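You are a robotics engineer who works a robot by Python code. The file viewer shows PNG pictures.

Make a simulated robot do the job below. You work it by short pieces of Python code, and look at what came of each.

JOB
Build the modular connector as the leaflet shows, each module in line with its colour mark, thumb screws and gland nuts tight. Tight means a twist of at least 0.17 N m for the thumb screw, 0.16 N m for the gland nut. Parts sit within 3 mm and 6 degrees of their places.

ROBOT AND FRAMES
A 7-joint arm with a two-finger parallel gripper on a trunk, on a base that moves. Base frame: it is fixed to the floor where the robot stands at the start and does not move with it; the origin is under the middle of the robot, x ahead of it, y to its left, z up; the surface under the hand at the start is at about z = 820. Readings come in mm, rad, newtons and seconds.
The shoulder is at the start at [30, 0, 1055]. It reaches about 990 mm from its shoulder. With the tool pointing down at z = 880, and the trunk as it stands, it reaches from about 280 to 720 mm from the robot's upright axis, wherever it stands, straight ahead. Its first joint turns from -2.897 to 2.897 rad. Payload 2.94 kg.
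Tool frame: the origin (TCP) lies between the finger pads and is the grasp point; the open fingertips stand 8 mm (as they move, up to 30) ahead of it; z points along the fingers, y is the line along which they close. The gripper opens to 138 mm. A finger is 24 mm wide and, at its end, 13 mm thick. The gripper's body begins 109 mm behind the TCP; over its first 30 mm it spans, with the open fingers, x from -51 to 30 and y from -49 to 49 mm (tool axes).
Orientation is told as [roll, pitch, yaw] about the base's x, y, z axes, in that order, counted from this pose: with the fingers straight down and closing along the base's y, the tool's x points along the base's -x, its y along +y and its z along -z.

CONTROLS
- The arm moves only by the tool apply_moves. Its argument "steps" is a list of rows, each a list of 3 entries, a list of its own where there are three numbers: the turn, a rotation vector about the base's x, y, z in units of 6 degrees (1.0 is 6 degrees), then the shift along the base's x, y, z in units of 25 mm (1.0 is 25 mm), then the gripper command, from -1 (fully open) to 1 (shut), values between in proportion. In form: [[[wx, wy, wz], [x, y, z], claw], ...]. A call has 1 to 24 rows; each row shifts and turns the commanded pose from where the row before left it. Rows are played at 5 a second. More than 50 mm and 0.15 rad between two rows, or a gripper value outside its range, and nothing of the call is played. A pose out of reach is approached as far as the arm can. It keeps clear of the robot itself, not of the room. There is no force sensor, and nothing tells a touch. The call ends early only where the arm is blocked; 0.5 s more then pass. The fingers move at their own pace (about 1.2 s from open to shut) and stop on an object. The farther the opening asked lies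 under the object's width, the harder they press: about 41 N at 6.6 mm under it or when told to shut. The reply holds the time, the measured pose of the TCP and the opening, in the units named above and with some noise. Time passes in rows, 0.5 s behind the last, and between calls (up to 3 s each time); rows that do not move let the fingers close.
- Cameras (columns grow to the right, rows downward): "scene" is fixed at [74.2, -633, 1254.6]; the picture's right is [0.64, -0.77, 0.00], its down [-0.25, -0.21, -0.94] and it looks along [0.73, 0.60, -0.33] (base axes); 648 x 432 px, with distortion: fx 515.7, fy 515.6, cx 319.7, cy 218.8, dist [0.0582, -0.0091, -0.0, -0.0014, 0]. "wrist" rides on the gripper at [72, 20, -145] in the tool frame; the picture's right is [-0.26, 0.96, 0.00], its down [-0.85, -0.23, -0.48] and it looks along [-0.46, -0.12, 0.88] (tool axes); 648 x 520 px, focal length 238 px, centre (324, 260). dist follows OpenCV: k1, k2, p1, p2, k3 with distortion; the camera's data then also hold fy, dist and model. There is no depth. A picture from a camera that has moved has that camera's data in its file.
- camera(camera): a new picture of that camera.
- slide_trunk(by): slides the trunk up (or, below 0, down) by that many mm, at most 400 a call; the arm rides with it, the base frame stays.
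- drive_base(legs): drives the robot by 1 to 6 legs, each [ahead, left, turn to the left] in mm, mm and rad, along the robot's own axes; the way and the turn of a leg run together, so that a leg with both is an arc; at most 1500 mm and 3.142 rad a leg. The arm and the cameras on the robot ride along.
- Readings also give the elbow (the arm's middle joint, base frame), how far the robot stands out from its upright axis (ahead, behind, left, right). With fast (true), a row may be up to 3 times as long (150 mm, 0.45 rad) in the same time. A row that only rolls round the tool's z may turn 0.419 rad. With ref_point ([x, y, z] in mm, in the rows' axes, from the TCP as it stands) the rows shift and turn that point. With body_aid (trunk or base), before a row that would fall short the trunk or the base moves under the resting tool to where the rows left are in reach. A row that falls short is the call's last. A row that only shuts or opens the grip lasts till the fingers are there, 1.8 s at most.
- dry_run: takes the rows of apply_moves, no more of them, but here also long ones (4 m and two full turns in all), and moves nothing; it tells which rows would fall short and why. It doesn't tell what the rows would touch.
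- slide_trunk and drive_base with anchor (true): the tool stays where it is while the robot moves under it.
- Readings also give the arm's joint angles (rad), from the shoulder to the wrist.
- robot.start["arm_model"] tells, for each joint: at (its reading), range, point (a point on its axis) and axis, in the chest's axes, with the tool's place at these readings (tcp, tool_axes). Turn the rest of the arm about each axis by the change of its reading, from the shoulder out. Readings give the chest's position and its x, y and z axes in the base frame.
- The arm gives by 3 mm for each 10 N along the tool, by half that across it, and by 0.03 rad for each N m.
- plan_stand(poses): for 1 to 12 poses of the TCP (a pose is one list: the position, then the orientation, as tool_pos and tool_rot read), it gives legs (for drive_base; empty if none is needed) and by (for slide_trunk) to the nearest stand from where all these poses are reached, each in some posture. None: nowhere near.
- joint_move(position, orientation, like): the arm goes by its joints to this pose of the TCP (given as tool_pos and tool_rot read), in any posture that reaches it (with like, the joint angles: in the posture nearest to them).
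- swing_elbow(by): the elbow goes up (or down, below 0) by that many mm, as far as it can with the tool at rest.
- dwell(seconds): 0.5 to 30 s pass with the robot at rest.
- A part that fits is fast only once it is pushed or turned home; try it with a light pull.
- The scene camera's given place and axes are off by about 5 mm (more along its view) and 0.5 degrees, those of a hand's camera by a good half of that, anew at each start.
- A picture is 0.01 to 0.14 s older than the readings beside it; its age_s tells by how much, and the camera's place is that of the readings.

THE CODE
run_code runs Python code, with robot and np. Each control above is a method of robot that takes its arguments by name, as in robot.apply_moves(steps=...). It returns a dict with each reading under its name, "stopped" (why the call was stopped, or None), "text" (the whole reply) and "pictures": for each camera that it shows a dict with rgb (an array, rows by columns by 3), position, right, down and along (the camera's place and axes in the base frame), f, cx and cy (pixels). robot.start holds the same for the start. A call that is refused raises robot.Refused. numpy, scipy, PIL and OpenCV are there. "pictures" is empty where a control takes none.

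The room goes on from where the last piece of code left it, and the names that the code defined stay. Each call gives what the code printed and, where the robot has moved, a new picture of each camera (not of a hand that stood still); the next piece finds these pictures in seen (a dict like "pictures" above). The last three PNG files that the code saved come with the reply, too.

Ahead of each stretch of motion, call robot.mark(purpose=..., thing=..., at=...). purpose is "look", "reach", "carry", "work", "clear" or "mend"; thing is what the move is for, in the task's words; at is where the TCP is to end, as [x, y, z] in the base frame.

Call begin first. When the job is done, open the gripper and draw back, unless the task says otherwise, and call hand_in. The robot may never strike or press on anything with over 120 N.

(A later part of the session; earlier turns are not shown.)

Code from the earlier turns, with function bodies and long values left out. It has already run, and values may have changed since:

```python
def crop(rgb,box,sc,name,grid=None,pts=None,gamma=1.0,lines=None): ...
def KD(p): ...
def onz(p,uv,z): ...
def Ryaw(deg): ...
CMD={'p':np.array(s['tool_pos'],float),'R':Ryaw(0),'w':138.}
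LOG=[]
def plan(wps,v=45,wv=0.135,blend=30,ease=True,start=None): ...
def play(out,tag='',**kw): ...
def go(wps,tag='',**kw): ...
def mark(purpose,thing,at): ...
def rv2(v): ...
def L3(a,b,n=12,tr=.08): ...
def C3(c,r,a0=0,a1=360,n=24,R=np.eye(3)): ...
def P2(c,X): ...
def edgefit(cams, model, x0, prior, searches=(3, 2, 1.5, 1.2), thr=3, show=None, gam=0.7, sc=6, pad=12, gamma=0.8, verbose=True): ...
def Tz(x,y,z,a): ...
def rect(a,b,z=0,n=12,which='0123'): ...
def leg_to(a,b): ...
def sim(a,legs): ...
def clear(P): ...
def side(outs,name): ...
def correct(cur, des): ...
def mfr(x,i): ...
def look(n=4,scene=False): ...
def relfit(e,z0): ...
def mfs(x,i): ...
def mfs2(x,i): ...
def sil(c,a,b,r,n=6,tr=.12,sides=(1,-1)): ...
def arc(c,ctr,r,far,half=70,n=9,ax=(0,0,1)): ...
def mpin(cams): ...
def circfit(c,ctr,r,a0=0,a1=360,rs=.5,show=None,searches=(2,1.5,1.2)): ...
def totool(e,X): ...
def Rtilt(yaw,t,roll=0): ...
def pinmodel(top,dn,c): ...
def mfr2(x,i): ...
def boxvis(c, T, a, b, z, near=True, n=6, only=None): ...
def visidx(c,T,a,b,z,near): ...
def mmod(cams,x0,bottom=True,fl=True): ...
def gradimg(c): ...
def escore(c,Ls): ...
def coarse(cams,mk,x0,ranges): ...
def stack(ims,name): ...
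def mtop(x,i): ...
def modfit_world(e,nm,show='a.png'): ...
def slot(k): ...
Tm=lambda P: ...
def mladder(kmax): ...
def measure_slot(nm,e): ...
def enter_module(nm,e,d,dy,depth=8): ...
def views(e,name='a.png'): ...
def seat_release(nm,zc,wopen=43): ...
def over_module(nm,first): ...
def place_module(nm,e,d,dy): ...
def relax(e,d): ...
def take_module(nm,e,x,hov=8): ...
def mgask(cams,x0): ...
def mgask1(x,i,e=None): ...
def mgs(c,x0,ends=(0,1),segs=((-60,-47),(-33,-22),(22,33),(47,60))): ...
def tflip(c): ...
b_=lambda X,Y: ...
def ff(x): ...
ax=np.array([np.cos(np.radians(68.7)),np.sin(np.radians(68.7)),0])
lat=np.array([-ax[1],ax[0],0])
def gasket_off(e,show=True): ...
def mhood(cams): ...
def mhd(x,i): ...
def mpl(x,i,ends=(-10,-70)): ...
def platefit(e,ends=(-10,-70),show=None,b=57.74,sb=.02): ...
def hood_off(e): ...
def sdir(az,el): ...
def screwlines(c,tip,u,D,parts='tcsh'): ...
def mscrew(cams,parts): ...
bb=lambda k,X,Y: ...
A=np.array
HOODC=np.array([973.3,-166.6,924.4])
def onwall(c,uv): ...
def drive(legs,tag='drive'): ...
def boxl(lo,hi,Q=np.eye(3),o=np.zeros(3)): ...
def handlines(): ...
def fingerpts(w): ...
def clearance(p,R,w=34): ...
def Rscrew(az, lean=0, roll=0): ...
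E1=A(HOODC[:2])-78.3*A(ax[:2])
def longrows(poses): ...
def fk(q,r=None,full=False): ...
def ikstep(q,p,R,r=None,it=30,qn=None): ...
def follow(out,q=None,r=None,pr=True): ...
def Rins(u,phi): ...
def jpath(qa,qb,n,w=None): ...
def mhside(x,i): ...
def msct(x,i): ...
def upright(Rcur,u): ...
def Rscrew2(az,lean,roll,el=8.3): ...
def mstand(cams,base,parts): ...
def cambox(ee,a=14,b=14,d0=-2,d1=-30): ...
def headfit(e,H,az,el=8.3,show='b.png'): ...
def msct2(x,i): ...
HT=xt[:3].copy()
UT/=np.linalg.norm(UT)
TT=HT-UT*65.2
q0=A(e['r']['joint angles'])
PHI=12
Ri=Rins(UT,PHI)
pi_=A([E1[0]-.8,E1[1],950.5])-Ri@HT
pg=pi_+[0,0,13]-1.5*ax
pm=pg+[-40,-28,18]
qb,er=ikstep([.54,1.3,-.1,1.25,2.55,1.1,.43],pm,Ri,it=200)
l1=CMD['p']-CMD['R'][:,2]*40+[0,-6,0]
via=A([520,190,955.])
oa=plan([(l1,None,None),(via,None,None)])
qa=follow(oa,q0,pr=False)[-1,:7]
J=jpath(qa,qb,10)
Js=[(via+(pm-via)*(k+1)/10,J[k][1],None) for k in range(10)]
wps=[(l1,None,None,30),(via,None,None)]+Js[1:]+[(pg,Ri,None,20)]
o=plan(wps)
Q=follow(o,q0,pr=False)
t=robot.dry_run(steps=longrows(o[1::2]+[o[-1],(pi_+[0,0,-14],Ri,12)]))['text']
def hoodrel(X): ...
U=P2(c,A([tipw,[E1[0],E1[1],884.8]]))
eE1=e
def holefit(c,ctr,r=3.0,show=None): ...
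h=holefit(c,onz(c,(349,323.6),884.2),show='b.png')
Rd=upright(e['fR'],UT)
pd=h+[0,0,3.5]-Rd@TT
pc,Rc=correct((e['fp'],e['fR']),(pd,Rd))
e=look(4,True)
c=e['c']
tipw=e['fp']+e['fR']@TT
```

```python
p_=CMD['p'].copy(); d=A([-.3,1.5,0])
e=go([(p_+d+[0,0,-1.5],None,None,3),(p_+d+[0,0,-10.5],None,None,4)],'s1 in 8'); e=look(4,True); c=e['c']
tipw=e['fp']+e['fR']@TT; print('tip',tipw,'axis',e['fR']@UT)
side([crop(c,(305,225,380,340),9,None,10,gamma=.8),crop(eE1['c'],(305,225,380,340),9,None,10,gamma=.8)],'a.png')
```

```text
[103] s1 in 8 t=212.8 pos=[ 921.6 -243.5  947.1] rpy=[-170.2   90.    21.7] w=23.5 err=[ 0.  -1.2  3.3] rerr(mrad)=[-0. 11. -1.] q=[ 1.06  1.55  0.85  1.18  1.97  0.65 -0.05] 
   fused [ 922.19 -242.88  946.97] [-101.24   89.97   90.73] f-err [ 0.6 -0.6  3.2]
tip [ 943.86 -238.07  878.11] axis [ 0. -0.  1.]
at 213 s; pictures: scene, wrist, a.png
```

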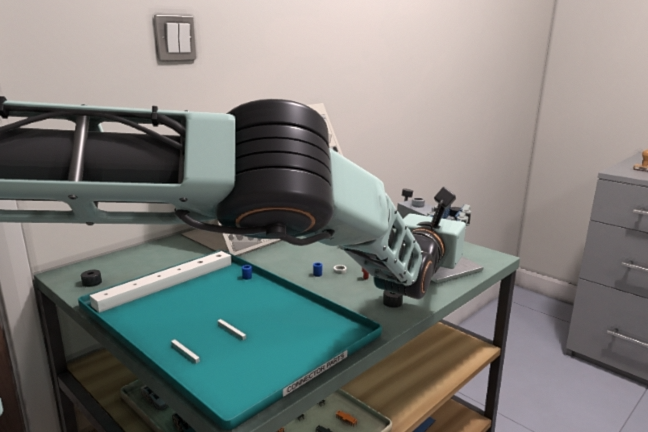

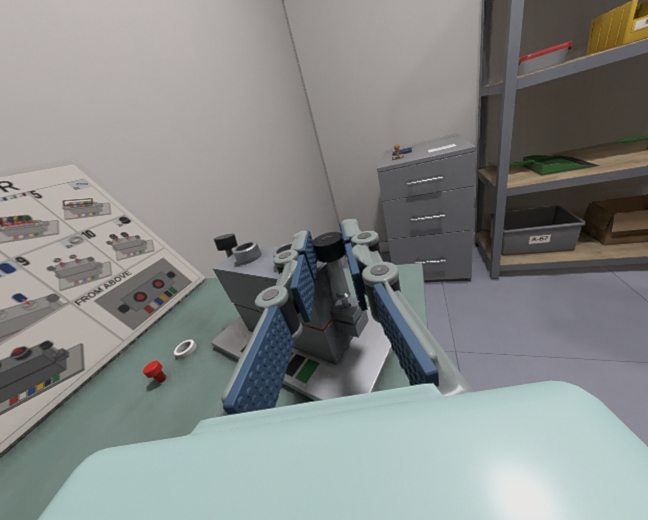

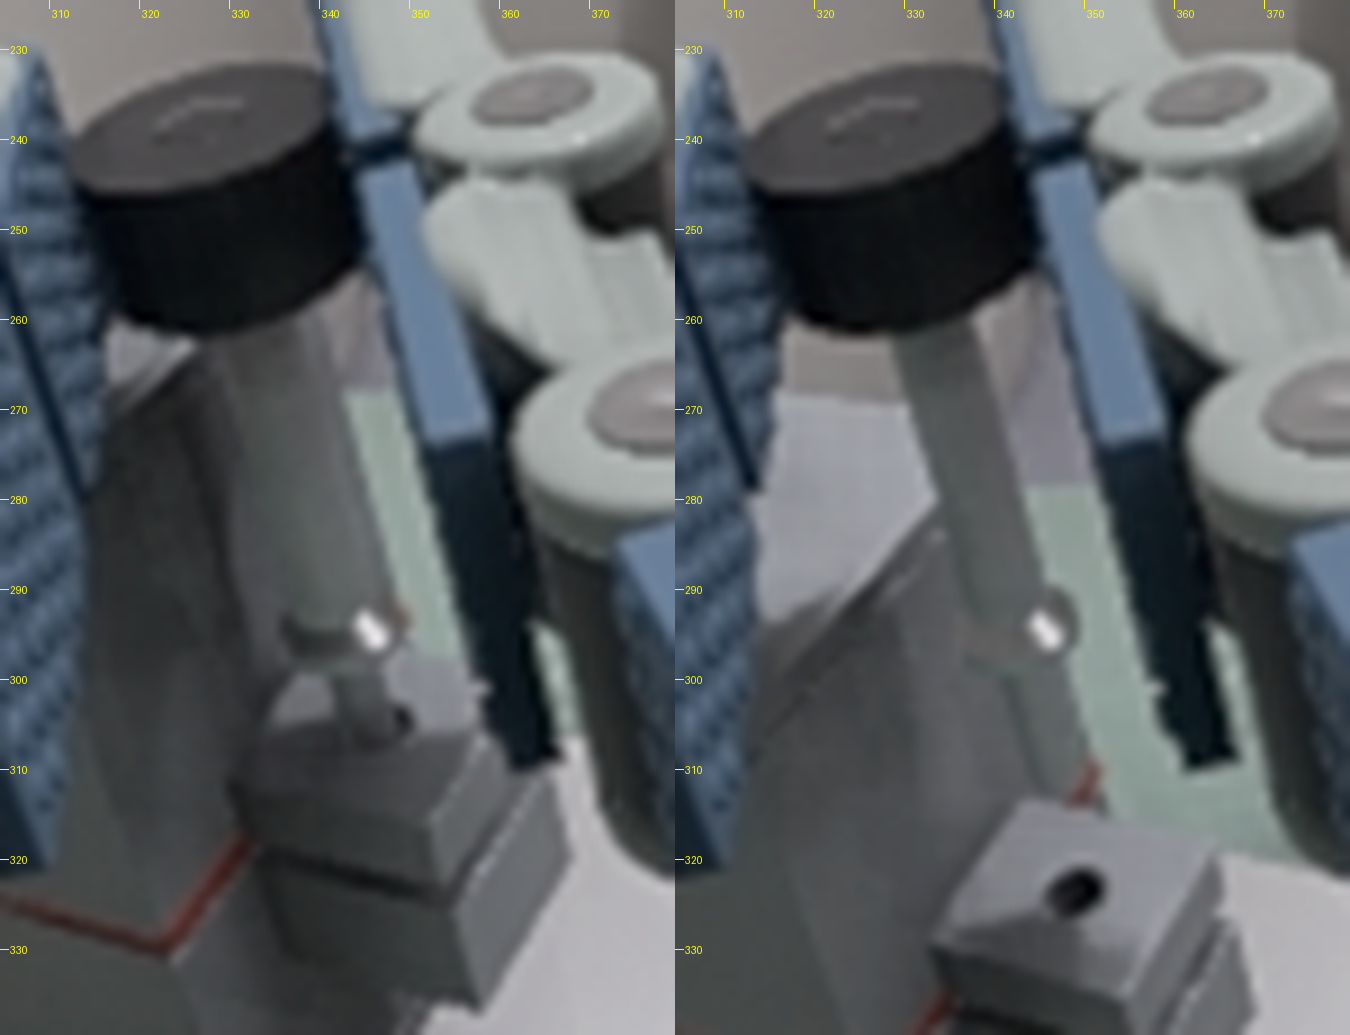

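```python
eI=e
p_=CMD['p'].copy(); d=A([.3,-1.3,0])
e=go([(p_+d+[0,0,-2],None,None,3),(p_+d+[0,0,-6],None,None,3)],'s1 in 12'); e=look(4,True); c=e['c']
tipw=e['fp']+e['fR']@TT; print('tip',tipw,'axis',e['fR']@UT)
side([crop(c,(305,225,380,340),9,None,10,gamma=.8),crop(eI['c'],(305,225,380,340),9,None,10,gamma=.8)],'a.png')
def earfit(c,x0,show=None):
    # near ear: outer edges of its top and the gasket line
    def m(x,i):
        T=Tz(x[0],x[1],x[2],68.8)
        return [T(l) for l in [L3([-66.3,11,-39.6],[-89.5,11,-39.6],8),L3([-89.5,11,-39.6],[-89.5,-11,-39.6],8),L3([-66.3,25,-49.8],[-20,25,-49.8],10),L3([-66.3,25,-49.8],[-66.3,13,-49.8],5)]]
    return edgefit([c],m,x0,[2,2,2],show=show)
```

```text
[104] s1 in 12 t=213.9 pos=[ 921.8 -246.1  941.1] rpy=[-137.7   89.8   54.3] w=23.5 err=[-0.1 -2.5  3.3] rerr(mrad)=[ 2. 10. -0.] q=[ 1.06  1.57  0.85  1.17  1.96  0.65 -0.04] 
   fused [ 921.73 -245.13  940.96] [-143.93   89.9    48.03] f-err [-0.2 -1.6  3.2]
tip [ 943.48 -240.27  872.13] axis [ 0. -0.  1.]
at 214 s; pictures: scene, wrist, a.png
```

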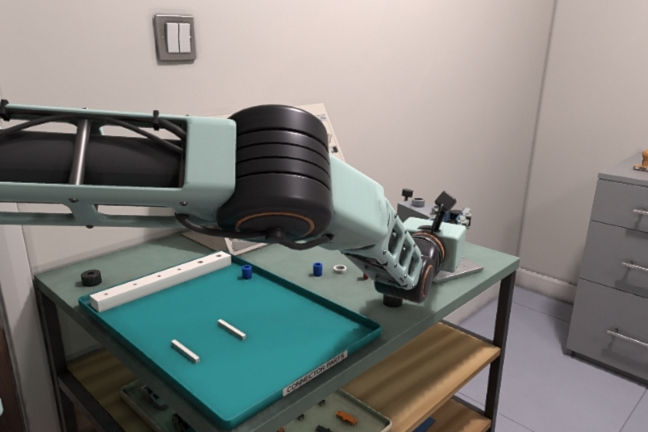

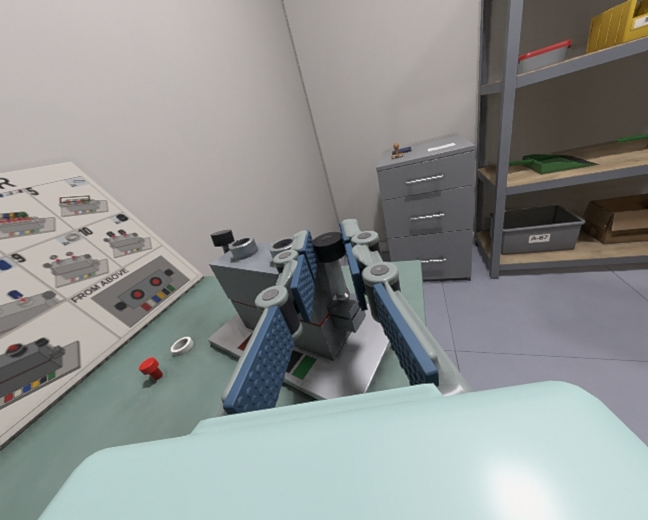

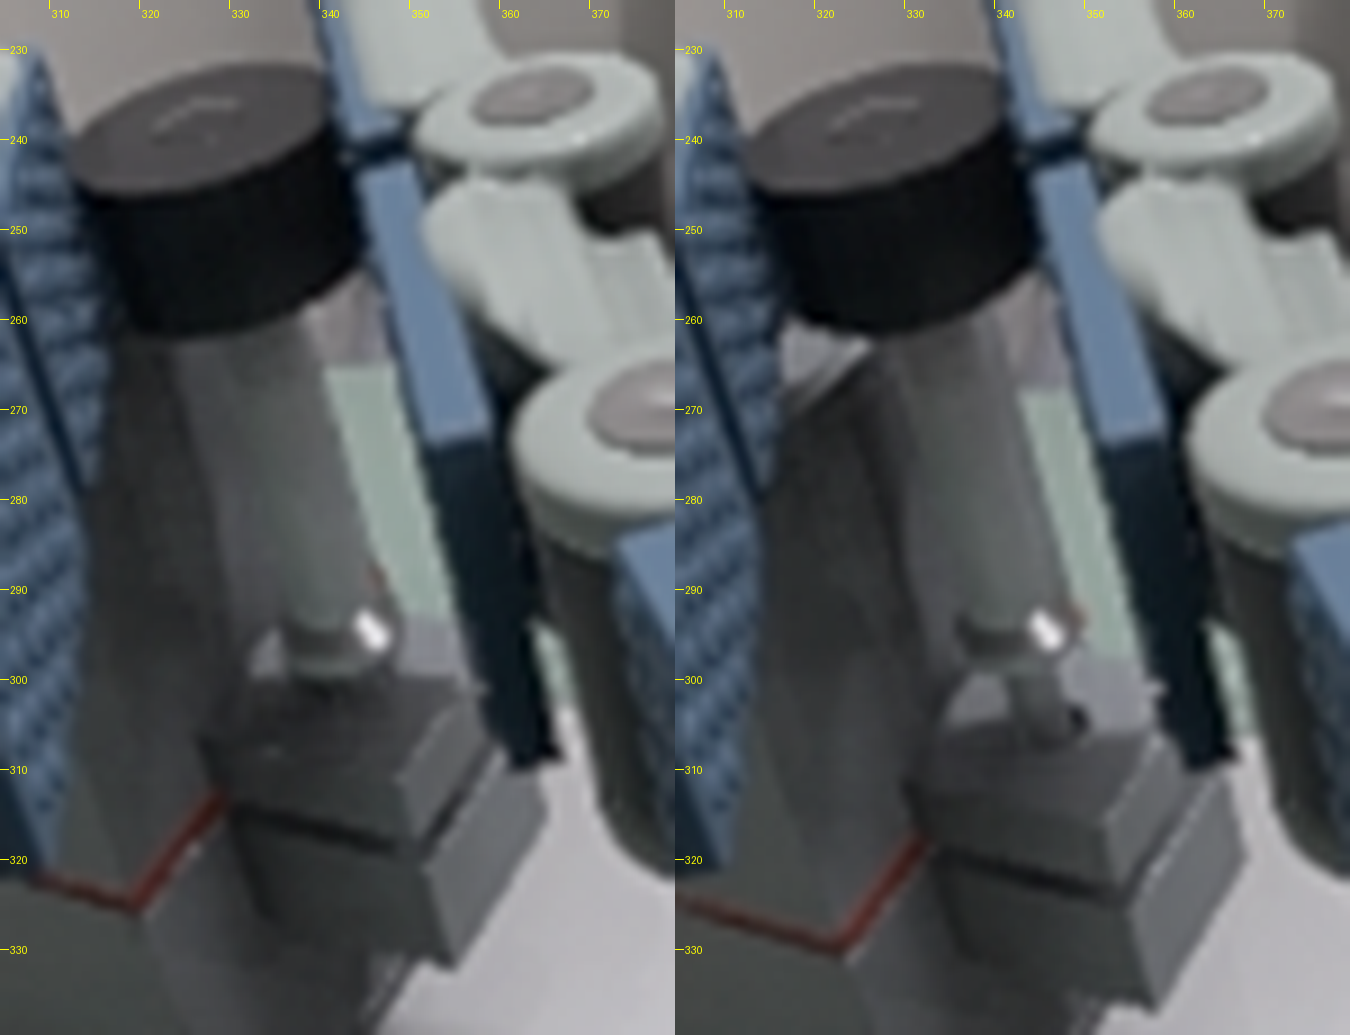

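```python
eI2=e
p_=CMD['p'].copy()
e=go([(p_+[.2,.2,-2.5],None,None,3)],'s1 in 14'); e=look(4,True); c=e['c']
tipw=e['fp']+e['fR']@TT; print('tip',tipw,'axis',e['fR']@UT)
side([crop(c,(305,225,380,340),9,None,10,gamma=.8),crop(eI2['c'],(305,225,380,340),9,None,10,gamma=.8)],'a.png')
```

```text
[105] s1 in 14 t=214.6 pos=[ 922.6 -245.5  939.4] rpy=[171.5  89.8   3.6] w=23.1 err=[ 0.5 -2.1  4.1] rerr(mrad)=[-0.  9.  0.] q=[ 1.06  1.57  0.84  1.16  1.96  0.66 -0.04] 
   fused [ 922.43 -245.16  939.08] [168.13  89.89   0.12] f-err [ 0.3 -1.8  3.8]
tip [ 944.23 -240.38  870.26] axis [ 0. -0.  1.]
at 215 s; pictures: scene, wrist, a.png
```

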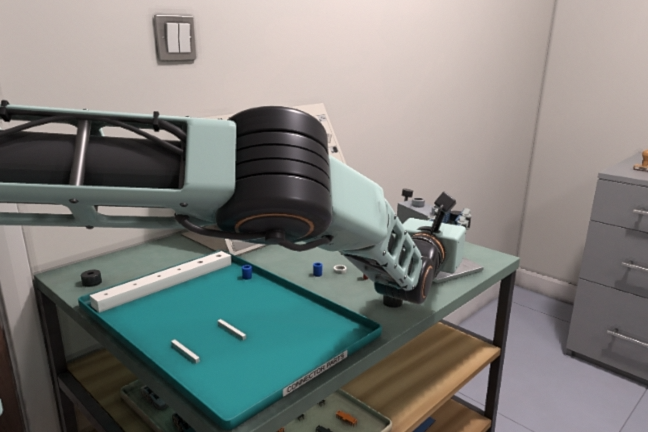

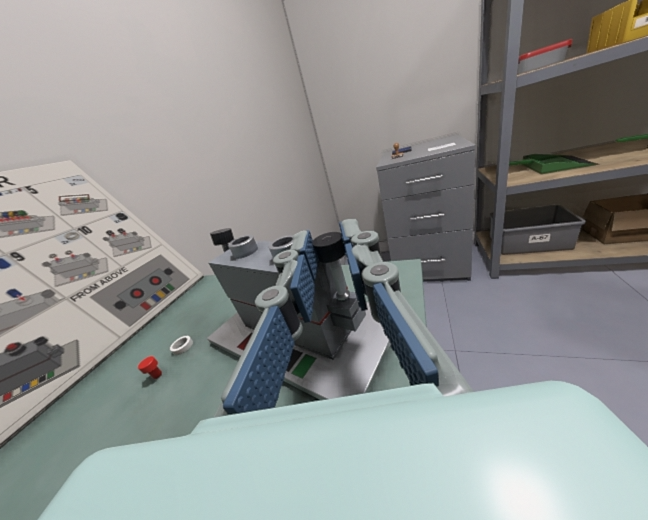

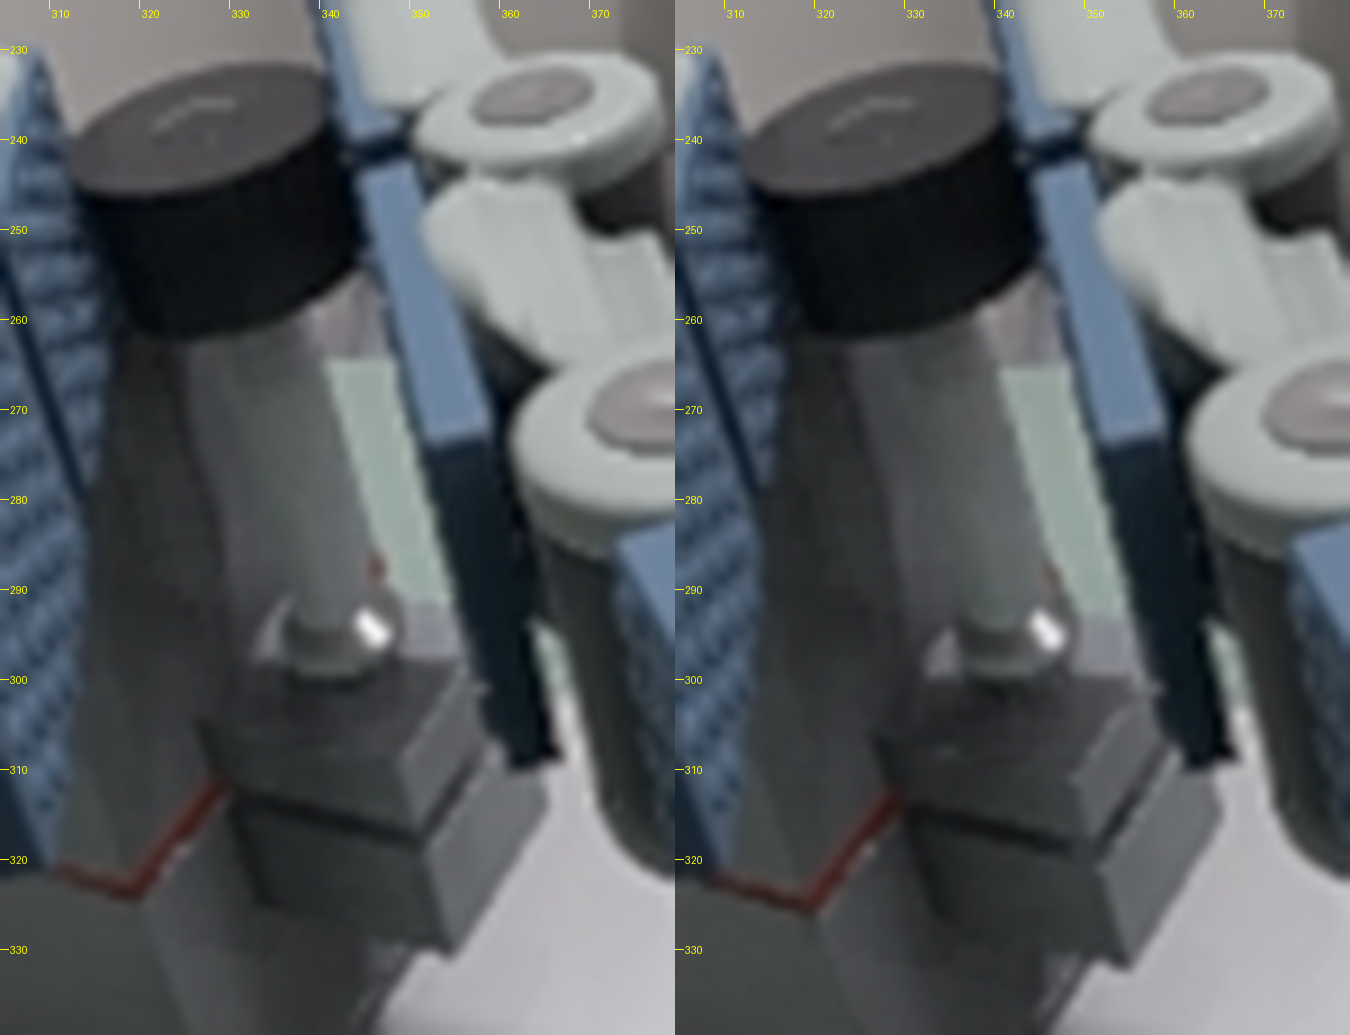

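```python
R_=CMD['R'].copy(); p_=CMD['p']+[0,0,.7]
b1=p_-R_[:,2]*22+[0,0,10]; b2=p_-R_[:,2]*70+[0,0,42]
mark('clear','thumb screw',b2)
e=play([(p_,R_,33)],'rel s1'); e=look(4,True); c=e['c']; eL1=e
xl1=edgefit([c],mstand([c],None,['ch']),[944,-239.8,876,0,0],[.7,.7,1.5,.1,.1],show='b.png',searches=(3,2,1.5))
crop(c,(295,215,390,340),8,'a.png',10,gamma=.8)
print(e['r']['text'])
for k in range(78,85): print(k,LOG[k]['tag'],LOG[k]['r']['robot x, y, heading'],LOG[k]['r']['chest position'],LOG[k]['p'],A(LOG[k]['r']['joint angles']))
```

```text
[106] rel s1 t=215.2 pos=[ 922.6 -245.6  939.2] rpy=[158.3  90.   -9.6] w=33.2 err=[ 0.5 -2.2  3.2] rerr(mrad)=[-1. 11.  1.] q=[ 1.06  1.57  0.84  1.16  1.96  0.66 -0.04] 
   fused [ 922.37 -245.29  938.89] [149.21  89.96 -18.78] f-err [ 0.3 -1.9  2.9]
fit [ 945.1  -239.05  876.04   -0.01   -0.02] sd [0.47 0.4  0.24 0.   0.01] rms px 0.29
clock: 215.2
tool_pos: [922.6, -245.6, 939.2]
tool_rot: [2.763, 1.57, -0.168]
width: 33.2
joint angles: [1.059, 1.569, 0.845, 1.162, 1.96, 0.656, -0.038]
elbow: [370.2, -337.0, 1143.2]
joints allow a turn about the tool's z of: [3.142, -3.665]
trunk travel left (down, up): [-386.0, 68.0]
robot x, y, heading: [77.4, -102.4, 0.248]
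stands out: [815.0, 283.0, 283.0, 392.0]
chest position: [75.0, -103.2, 1165.9]
chest axes: [[0.9684, 0.2493, 0.0001], [-0.2493, 0.9684, 0.0], [-0.0001, 0.0, 1.0]]
78 grip hood [598.8, -578.3, 1.203] [597.0, -577.2, 1164.8] [513.3  69.9 878.5] [-0.77  1.06 -0.46  1.18  0.47  1.    1.55]
79 hood over housing [598.8, -578.3, 1.203] [596.5, -578.3, 1165.3] [ 974.5 -167.6  963.7] [ 0.19  0.65 -0.28  1.64  0.22  0.87 -0.56]
80 hood near [598.8, -578.3, 1.203] [596.6, -578.3, 1165.3] [ 972.9 -168.   942.2] [ 0.2   0.69 -0.27  1.65  0.23  0.84 -0.56]
81 hood down [598.8, -578.3, 1.203] [596.0, -578.8, 1165.4] [ 973.7 -167.8  931.3] [ 0.2   0.7  -0.26  1.66  0.24  0.81 -0.56]
82 release [598.9, -578.3, 1.203] [596.4, -578.5, 1165.3] [ 973.7 -167.6  931.6] [ 0.21  0.7  -0.26  1.66  0.24  0.81 -0.57]
83 clear hood [598.9, -578.3, 1.203] [596.5, -578.5, 1165.3] [ 973.7 -168.8  993.4] [ 0.19  0.6  -0.28  1.62  0.2   0.94 -0.54]
84 drive [77.4, -102.6, 0.248] [73.8, -102.7, 1166.1] [ 628.1 -172.2  993.2] [ 0.19  0.6  -0.28  1.62  0.2   0.94 -0.54]
at 215 s; pictures: scene, wrist, b.png, a.png
```

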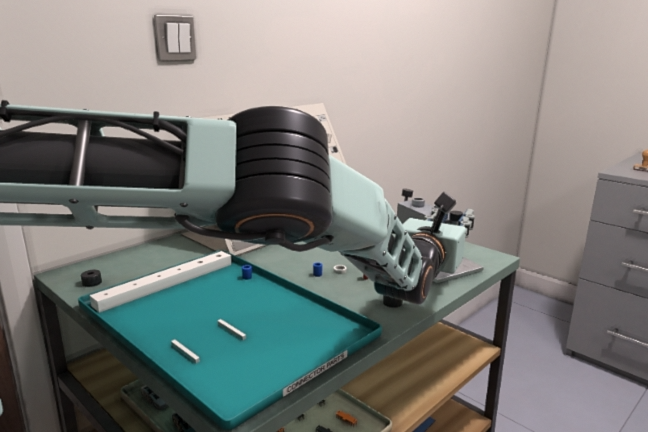

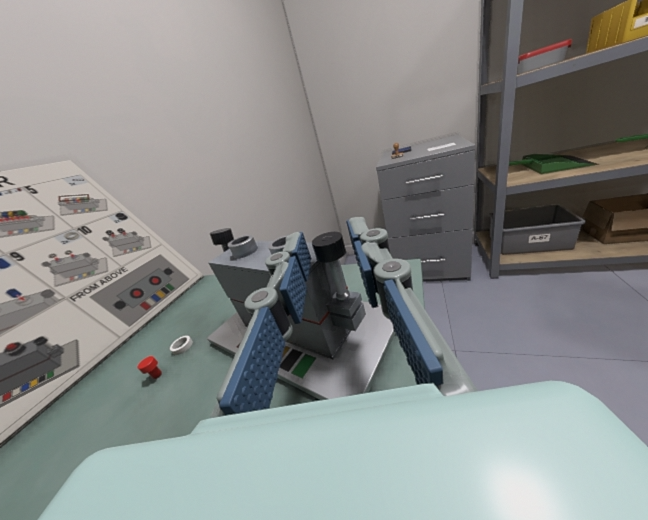

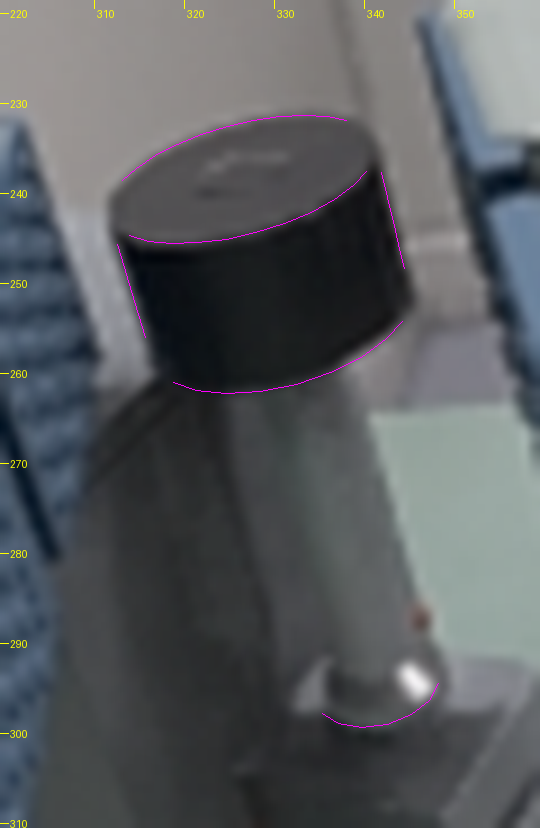

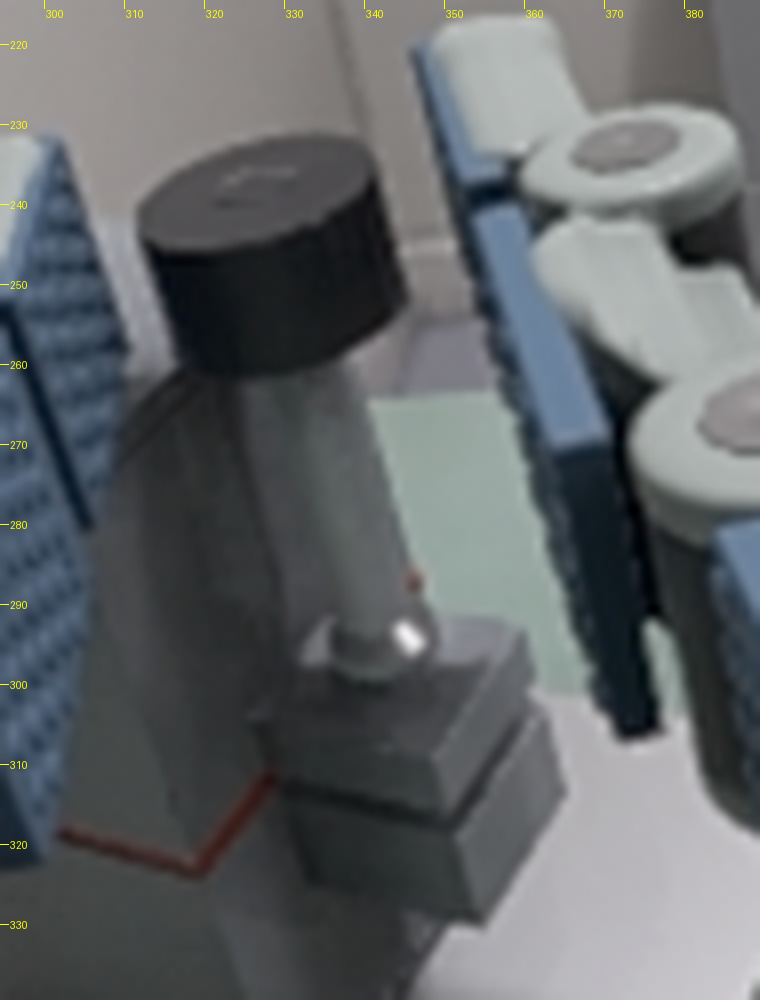

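```python
q0=A(e['r']['joint angles'])
Ap=A([77.4,-102.4,.248]); Bp=A([598.8,-578.3,1.203]); Mp=A([160,-520,1.0])
legs=[leg_to(Ap,Mp),leg_to(Mp,Bp)]; P=sim(Ap,legs); print(legs,P[-1],clear(P))
def B2A(X):
    Q=rv2([0,0,Ap[2]-Bp[2]]); return Q@(A(X)-[Bp[0],Bp[1],0])+[Ap[0],Ap[1],0]
pT=B2A([944.3,-239.6,1000]); RT=Ryaw(178-np.degrees(Bp[2]-Ap[2])); print(pT)
qa=follow(plan([(b1,None,None),(b2,None,None)]),q0,pr=False)[-1,:7]
qb,er=ikstep([.2,.45,-.2,1.85,.15,.85,-2.5],pT,RT,it=200); print(qa,qb,er)
J=jpath(qa,qb,10)
wps=[(b1,None,None,25),(b2,None,None)]+[(b2+(pT-b2)*(k+1)/10,J[k][1],None) for k in range(9)]+[(pT,RT,40)]
o=plan(wps); print(len(o))
for p,R,w in o[::2]: print(p.round(0),R[:,2].round(2),clearance(p,R,w))
Q=follow(o,q0,pr=False); print(Q[::3].round(2),Q[-1])
t=robot.dry_run(steps=longrows(o[1::2]+[o[-1]]))['text']; print(t)
```

```text
[[-181.2035506987004, -396.43975982072936, 0.752], [146.70593457125312, -418.44471157426204, 0.20300000000000007]] [ 598.8 -578.3    1.2] 303.7630655191684
[ 553.45 -188.8  1000.  ]
[ 1.25  1.44  0.86  1.51  2.05  0.72 -0.2 ] [ 0.25  0.43 -0.26  1.89  0.14  0.84 -2.47] 2.626281494675216e-05
40
[ 915. -245.  939.] [0.98 0.21 0.01] [528. 999. 333.  63.]
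[ 862. -256.  971.] [0.98 0.22 0.01] [543. 999. 358.  95.]
[ 840. -255.  978.] [ 0.95  0.32 -0.01] [541. 999. 362.  97.]
[ 825. -251.  979.] [ 0.91  0.42 -0.05] [537. 999. 360.  96.]
[ 810. -248.  980.] [ 0.85  0.52 -0.09] [536. 999. 356.  99.]
[ 794. -244.  982.] [ 0.79  0.6  -0.16] [537. 999. 354. 108.]
[ 779. -241.  983.] [ 0.71  0.67 -0.22] [540. 999. 355. 121.]
[ 764. -237.  984.] [ 0.63  0.71 -0.3 ] [538. 999. 357. 124.]
[ 748. -234.  985.] [ 0.55  0.75 -0.37] [530. 999. 360. 125.]
[ 732. -230.  986.] [ 0.47  0.76 -0.46] [525. 999. 358. 124.]
[ 716. -226.  988.] [ 0.38  0.75 -0.54] [522. 999. 353. 124.]
[ 700. -223.  989.] [ 0.31  0.72 -0.62] [520. 999. 350. 125.]
[ 683. -219.  990.] [ 0.23  0.68 -0.7 ] [517. 999. 348. 127.]
[ 666. -215.  991.] [ 0.17  0.62 -0.77] [516. 999. 346. 130.]
[ 649. -211.  993.] [ 0.11  0.54 -0.84] [517. 999. 348. 134.]
[ 631. -207.  994.] [ 0.06  0.45 -0.89] [521. 999. 354. 138.]
[ 613. -203.  995.] [ 0.03  0.35 -0.94] [527. 999. 354. 142.]
[ 594. -198.  997.] [ 0.01  0.24 -0.97] [517. 999. 352. 144.]
[ 575. -194.  998.] [-0.    0.13 -0.99] [493. 999. 351. 146.]
[ 557. -190. 1000.] [-0.    0.02 -1.  ] [474. 999. 352. 149.]
[[ 1.07  1.57  0.84  1.19  1.97  0.68 -0.06  0.  ]
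 [ 1.25  1.41  0.82  1.5   1.95  0.73 -0.19  0.  ]
 [ 1.25  1.33  0.72  1.47  1.65  0.76 -0.2   0.  ]
 [ 1.22  1.26  0.62  1.42  1.39  0.85 -0.25  0.  ]
 [ 1.18  1.2   0.55  1.36  1.17  0.94 -0.37  0.  ]
 [ 1.15  1.14  0.5   1.32  0.98  1.01 -0.53  0.  ]
 [ 1.12  1.08  0.47  1.29  0.8   1.08 -0.73  0.  ]
 [ 1.09  1.02  0.46  1.29  0.63  1.11 -0.94  0.  ]
 [ 1.06  0.94  0.46  1.33  0.47  1.12 -1.17  0.  ]
 [ 1.03  0.86  0.47  1.4   0.31  1.1  -1.4   0.  ]
 [ 1.01  0.76  0.49  1.5   0.14  1.05 -1.62  0.  ]
 [ 0.98  0.66  0.52  1.63 -0.02  0.99 -1.82  0.  ]
 [ 0.94  0.55  0.54  1.78 -0.19  0.92 -1.98  0.  ]
 [ 0.91  0.47  0.56  1.89 -0.32  0.87 -2.09  0.  ]] [ 0.91  0.47  0.56  1.89 -0.32  0.87 -2.09  0.  ]
every row is in reach
at 215 s; pictures: scene, wrist
```

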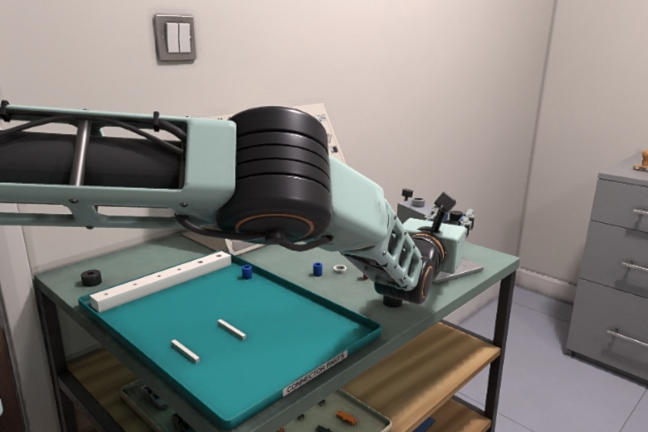

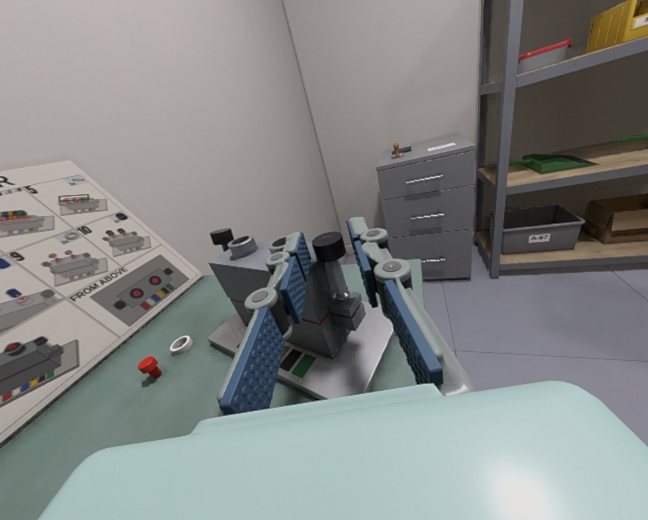

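```python
mark('clear','thumb screw',b2)
e=play(o[:4],'back s1')
mark('reach','thumb screw',pT)
e=play(o[4:22],'fold'); e=play(o[22:],'fold'); e=look(4,True)
print(e['r']['text'])
crop(e['S'],(385,175,480,270),9,'a.png',10)
```

```text
[107] back s1 t=216.5 pos=[ 845.  -259.1  978.6] rpy=[ 89.6  83.8 -75.4] w=33.2 err=[-2.  -2.7  1. ] rerr(mrad)=[-3.  7. -1.] q=[ 1.26  1.41  0.83  1.51  1.96  0.71 -0.2 ] 
[108] fold t=220.6 pos=[ 707.5 -227.   990.3] rpy=[ 51.6 -21.7  -8.9] w=33.2 err=[-0.5 -2.6  2.1] rerr(mrad)=[ 1. -5. -1.] q=[ 1.1   1.01  0.46  1.29  0.63  1.11 -0.94] 
[109] fold t=224.6 pos=[ 553.8 -192.5 1002. ] rpy=[  0.3  -0.3 123.4] w=40.0 err=[ 0.4 -3.7  2. ] rerr(mrad)=[1. 7. 1.] q=[ 0.91  0.47  0.56  1.88 -0.32  0.89 -2.09] 
   fused [ 555.05 -190.41 1001.76] [  0.3   -0.24 123.4 ] f-err [ 1.6 -1.6  1.8]
clock: 224.6
tool_pos: [553.8, -192.5, 1002.0]
tool_rot: [0.005, -0.005, 2.153]
width: 40.0
joint angles: [0.913, 0.471, 0.565, 1.88, -0.319, 0.887, -2.093]
elbow: [265.2, -198.6, 1471.1]
joints allow a turn about the tool's z of: [6.283, -1.571]
trunk travel left (down, up): [-386.0, 68.0]
robot x, y, heading: [77.4, -102.3, 0.248]
stands out: [498.0, 283.0, 283.0, 301.0]
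chest position: [74.6, -102.4, 1163.3]
chest axes: [[0.9684, 0.2493, -0.0002], [-0.2493, 0.9684, -0.0002], [0.0001, 0.0003, 1.0]]
at 225 s; pictures: scene, wrist, a.png
```

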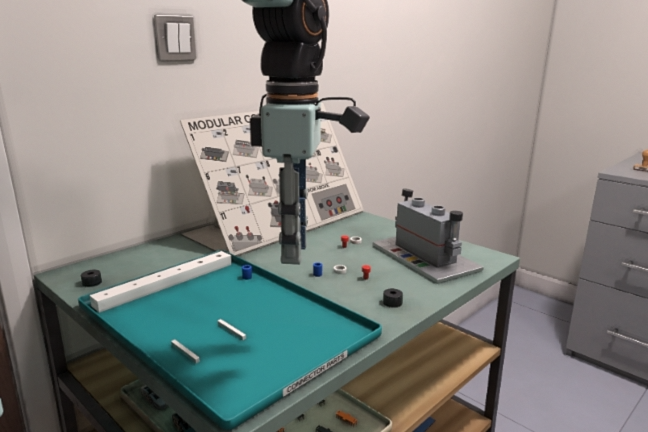

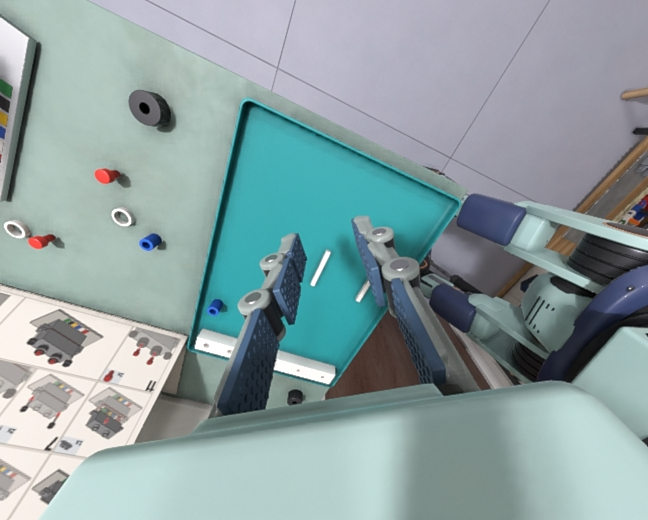

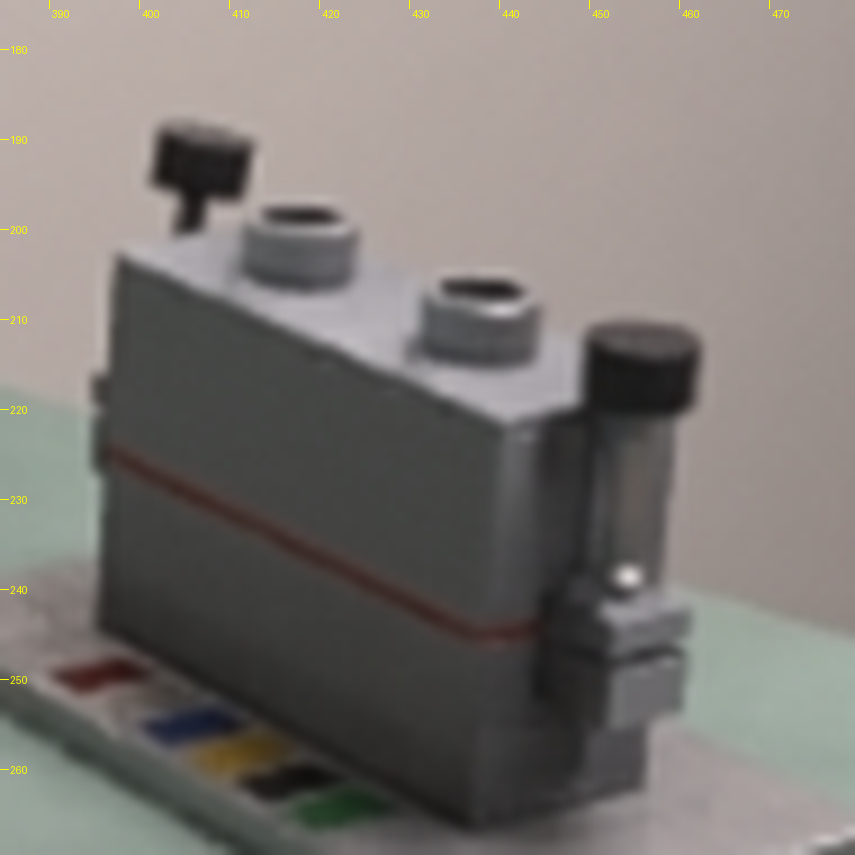

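```python
eFold=e
mark('reach','thumb screw',[944.3,-239.6,1000])
e=drive(legs); c=e['c']
side([crop(c,(230,130,430,330),4,None,10,gamma=.8),crop(e['S'],(385,140,485,270),6,None,10)],'a.png')
```

```text
clock: 232.4
tool_pos: [939.3, -244.1, 1000.5]
tool_rot: [0.006, -0.002, 3.089]
width: 40.0
joint angles: [0.913, 0.473, 0.564, 1.88, -0.319, 0.887, -2.093]
elbow: [774.6, -483.2, 1469.9]
trunk travel left (down, up): [-384.0, 70.0]
robot x, y, heading: [584.2, -577.3, 1.192]
stands out: [498.0, 283.0, 283.0, 302.0]
chest position: [585.2, -579.1, 1163.8]
chest axes: [[0.3718, 0.9283, -0.0002], [-0.9283, 0.3718, 0.0], [0.0, 0.0002, 1.0]]
[110] drive t=232.4 pos=[ 939.3 -244.1 1000.5] rpy=[  0.3  -0.1 177. ] w=40.0 err=[1.9 0.3 2.4] rerr(mrad)=[-6.  2. -1.] q=[ 0.91  0.47  0.56  1.88 -0.32  0.89 -2.09] 
   fused [ 939.63 -244.05  999.87] [  0.33  -0.16 177.04] f-err [2.2 0.3 1.8]
at 232 s; pictures: scene, wrist, a.png
```

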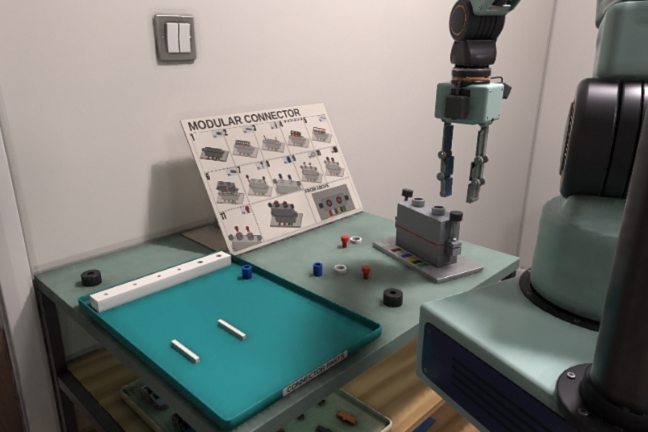

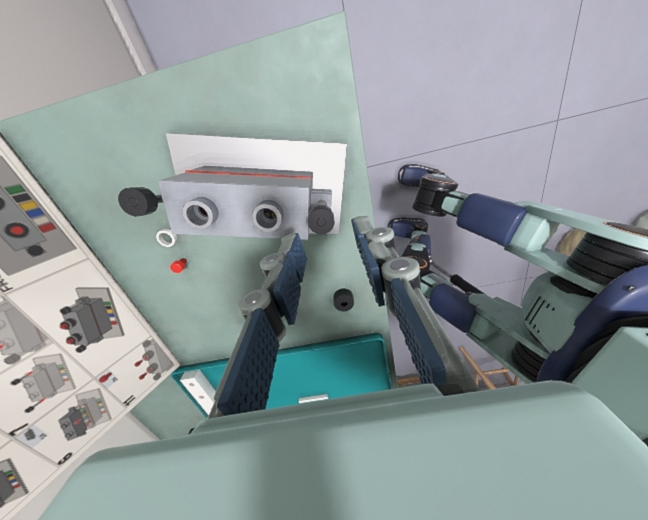

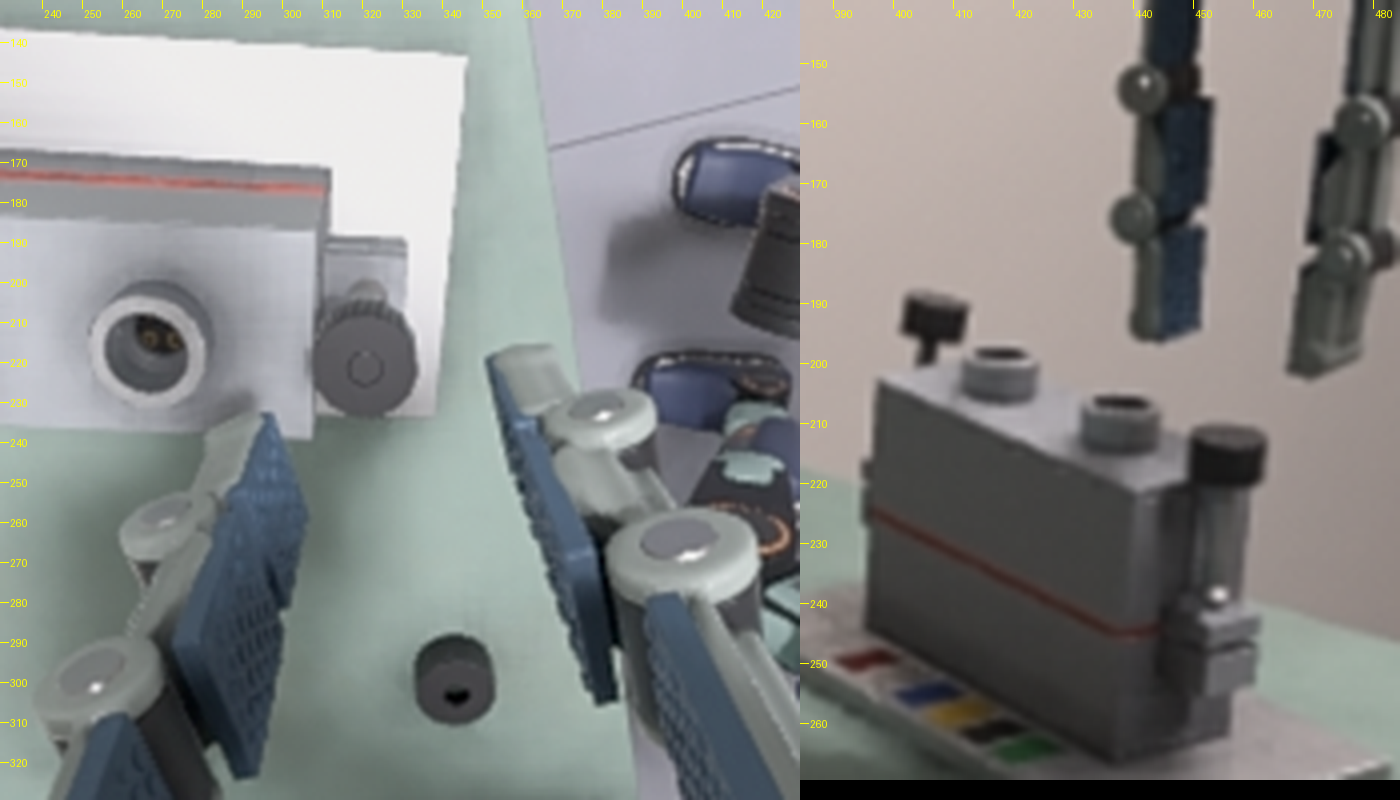

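```python
eB=e
def mh2(x,i):
    T=Tz(*x[:4]); L=rect(66.26,25,n=14)
    for sg in (1,-1): L+=[C3([sg*30.15,0,14.23],12.8,n=24),C3([sg*30.15,0,14.23],9.06,n=20)]
    return [T(l) for l in L]
xh=edgefit([c],mh2,[973,-166.6,924,68.8],[3,3,2,1],show='a.png',sc=4)
print(Tz(*xh)(A([[-78.3,0,0],[78.3,0,0]])))
def mhead(cams):
    def m(x,i):
        c=cams[i]; top=A(x[:3])
        if i==0: return [arc(c,top,11.5,True,100,15),arc(c,top-[0,0,14],11.5,False,50,9),C3(top,3.9,n=12)]
        return [arc(c,top,11.5,True,60,9),arc(c,top-[0,0,14],11.5,False,60,9)]+sil(c,top-[0,0,1],top-[0,0,13],11.5,5,sides=(1,-1))
    return m
x1=edgefit([c,e['S']],mhead([c,e['S']]),[944.3,-239.8,942.3],[3,3,3],show='b.png',sc=8)
x2=edgefit([c,e['S']],mhead([c,e['S']]),[1010.3,-97.8,945],[3,3,3],show='c.png',sc=8)
```

```text
fit [ 972.2  -166.9   922.92   68.95] sd [0.05 0.09 0.18 0.07] rms px 0.3
[[ 944.07 -239.98  922.92]
 [1000.32  -93.83  922.92]]
fit [ 944.8  -240.33  943.04] sd [0.1  0.08 0.2 ] rms px 0.33
fit [1009.59  -97.55  943.66] sd [0.11 0.25 0.29] rms px 0.48
at 232 s; pictures: a.png, b.png, c.png
```

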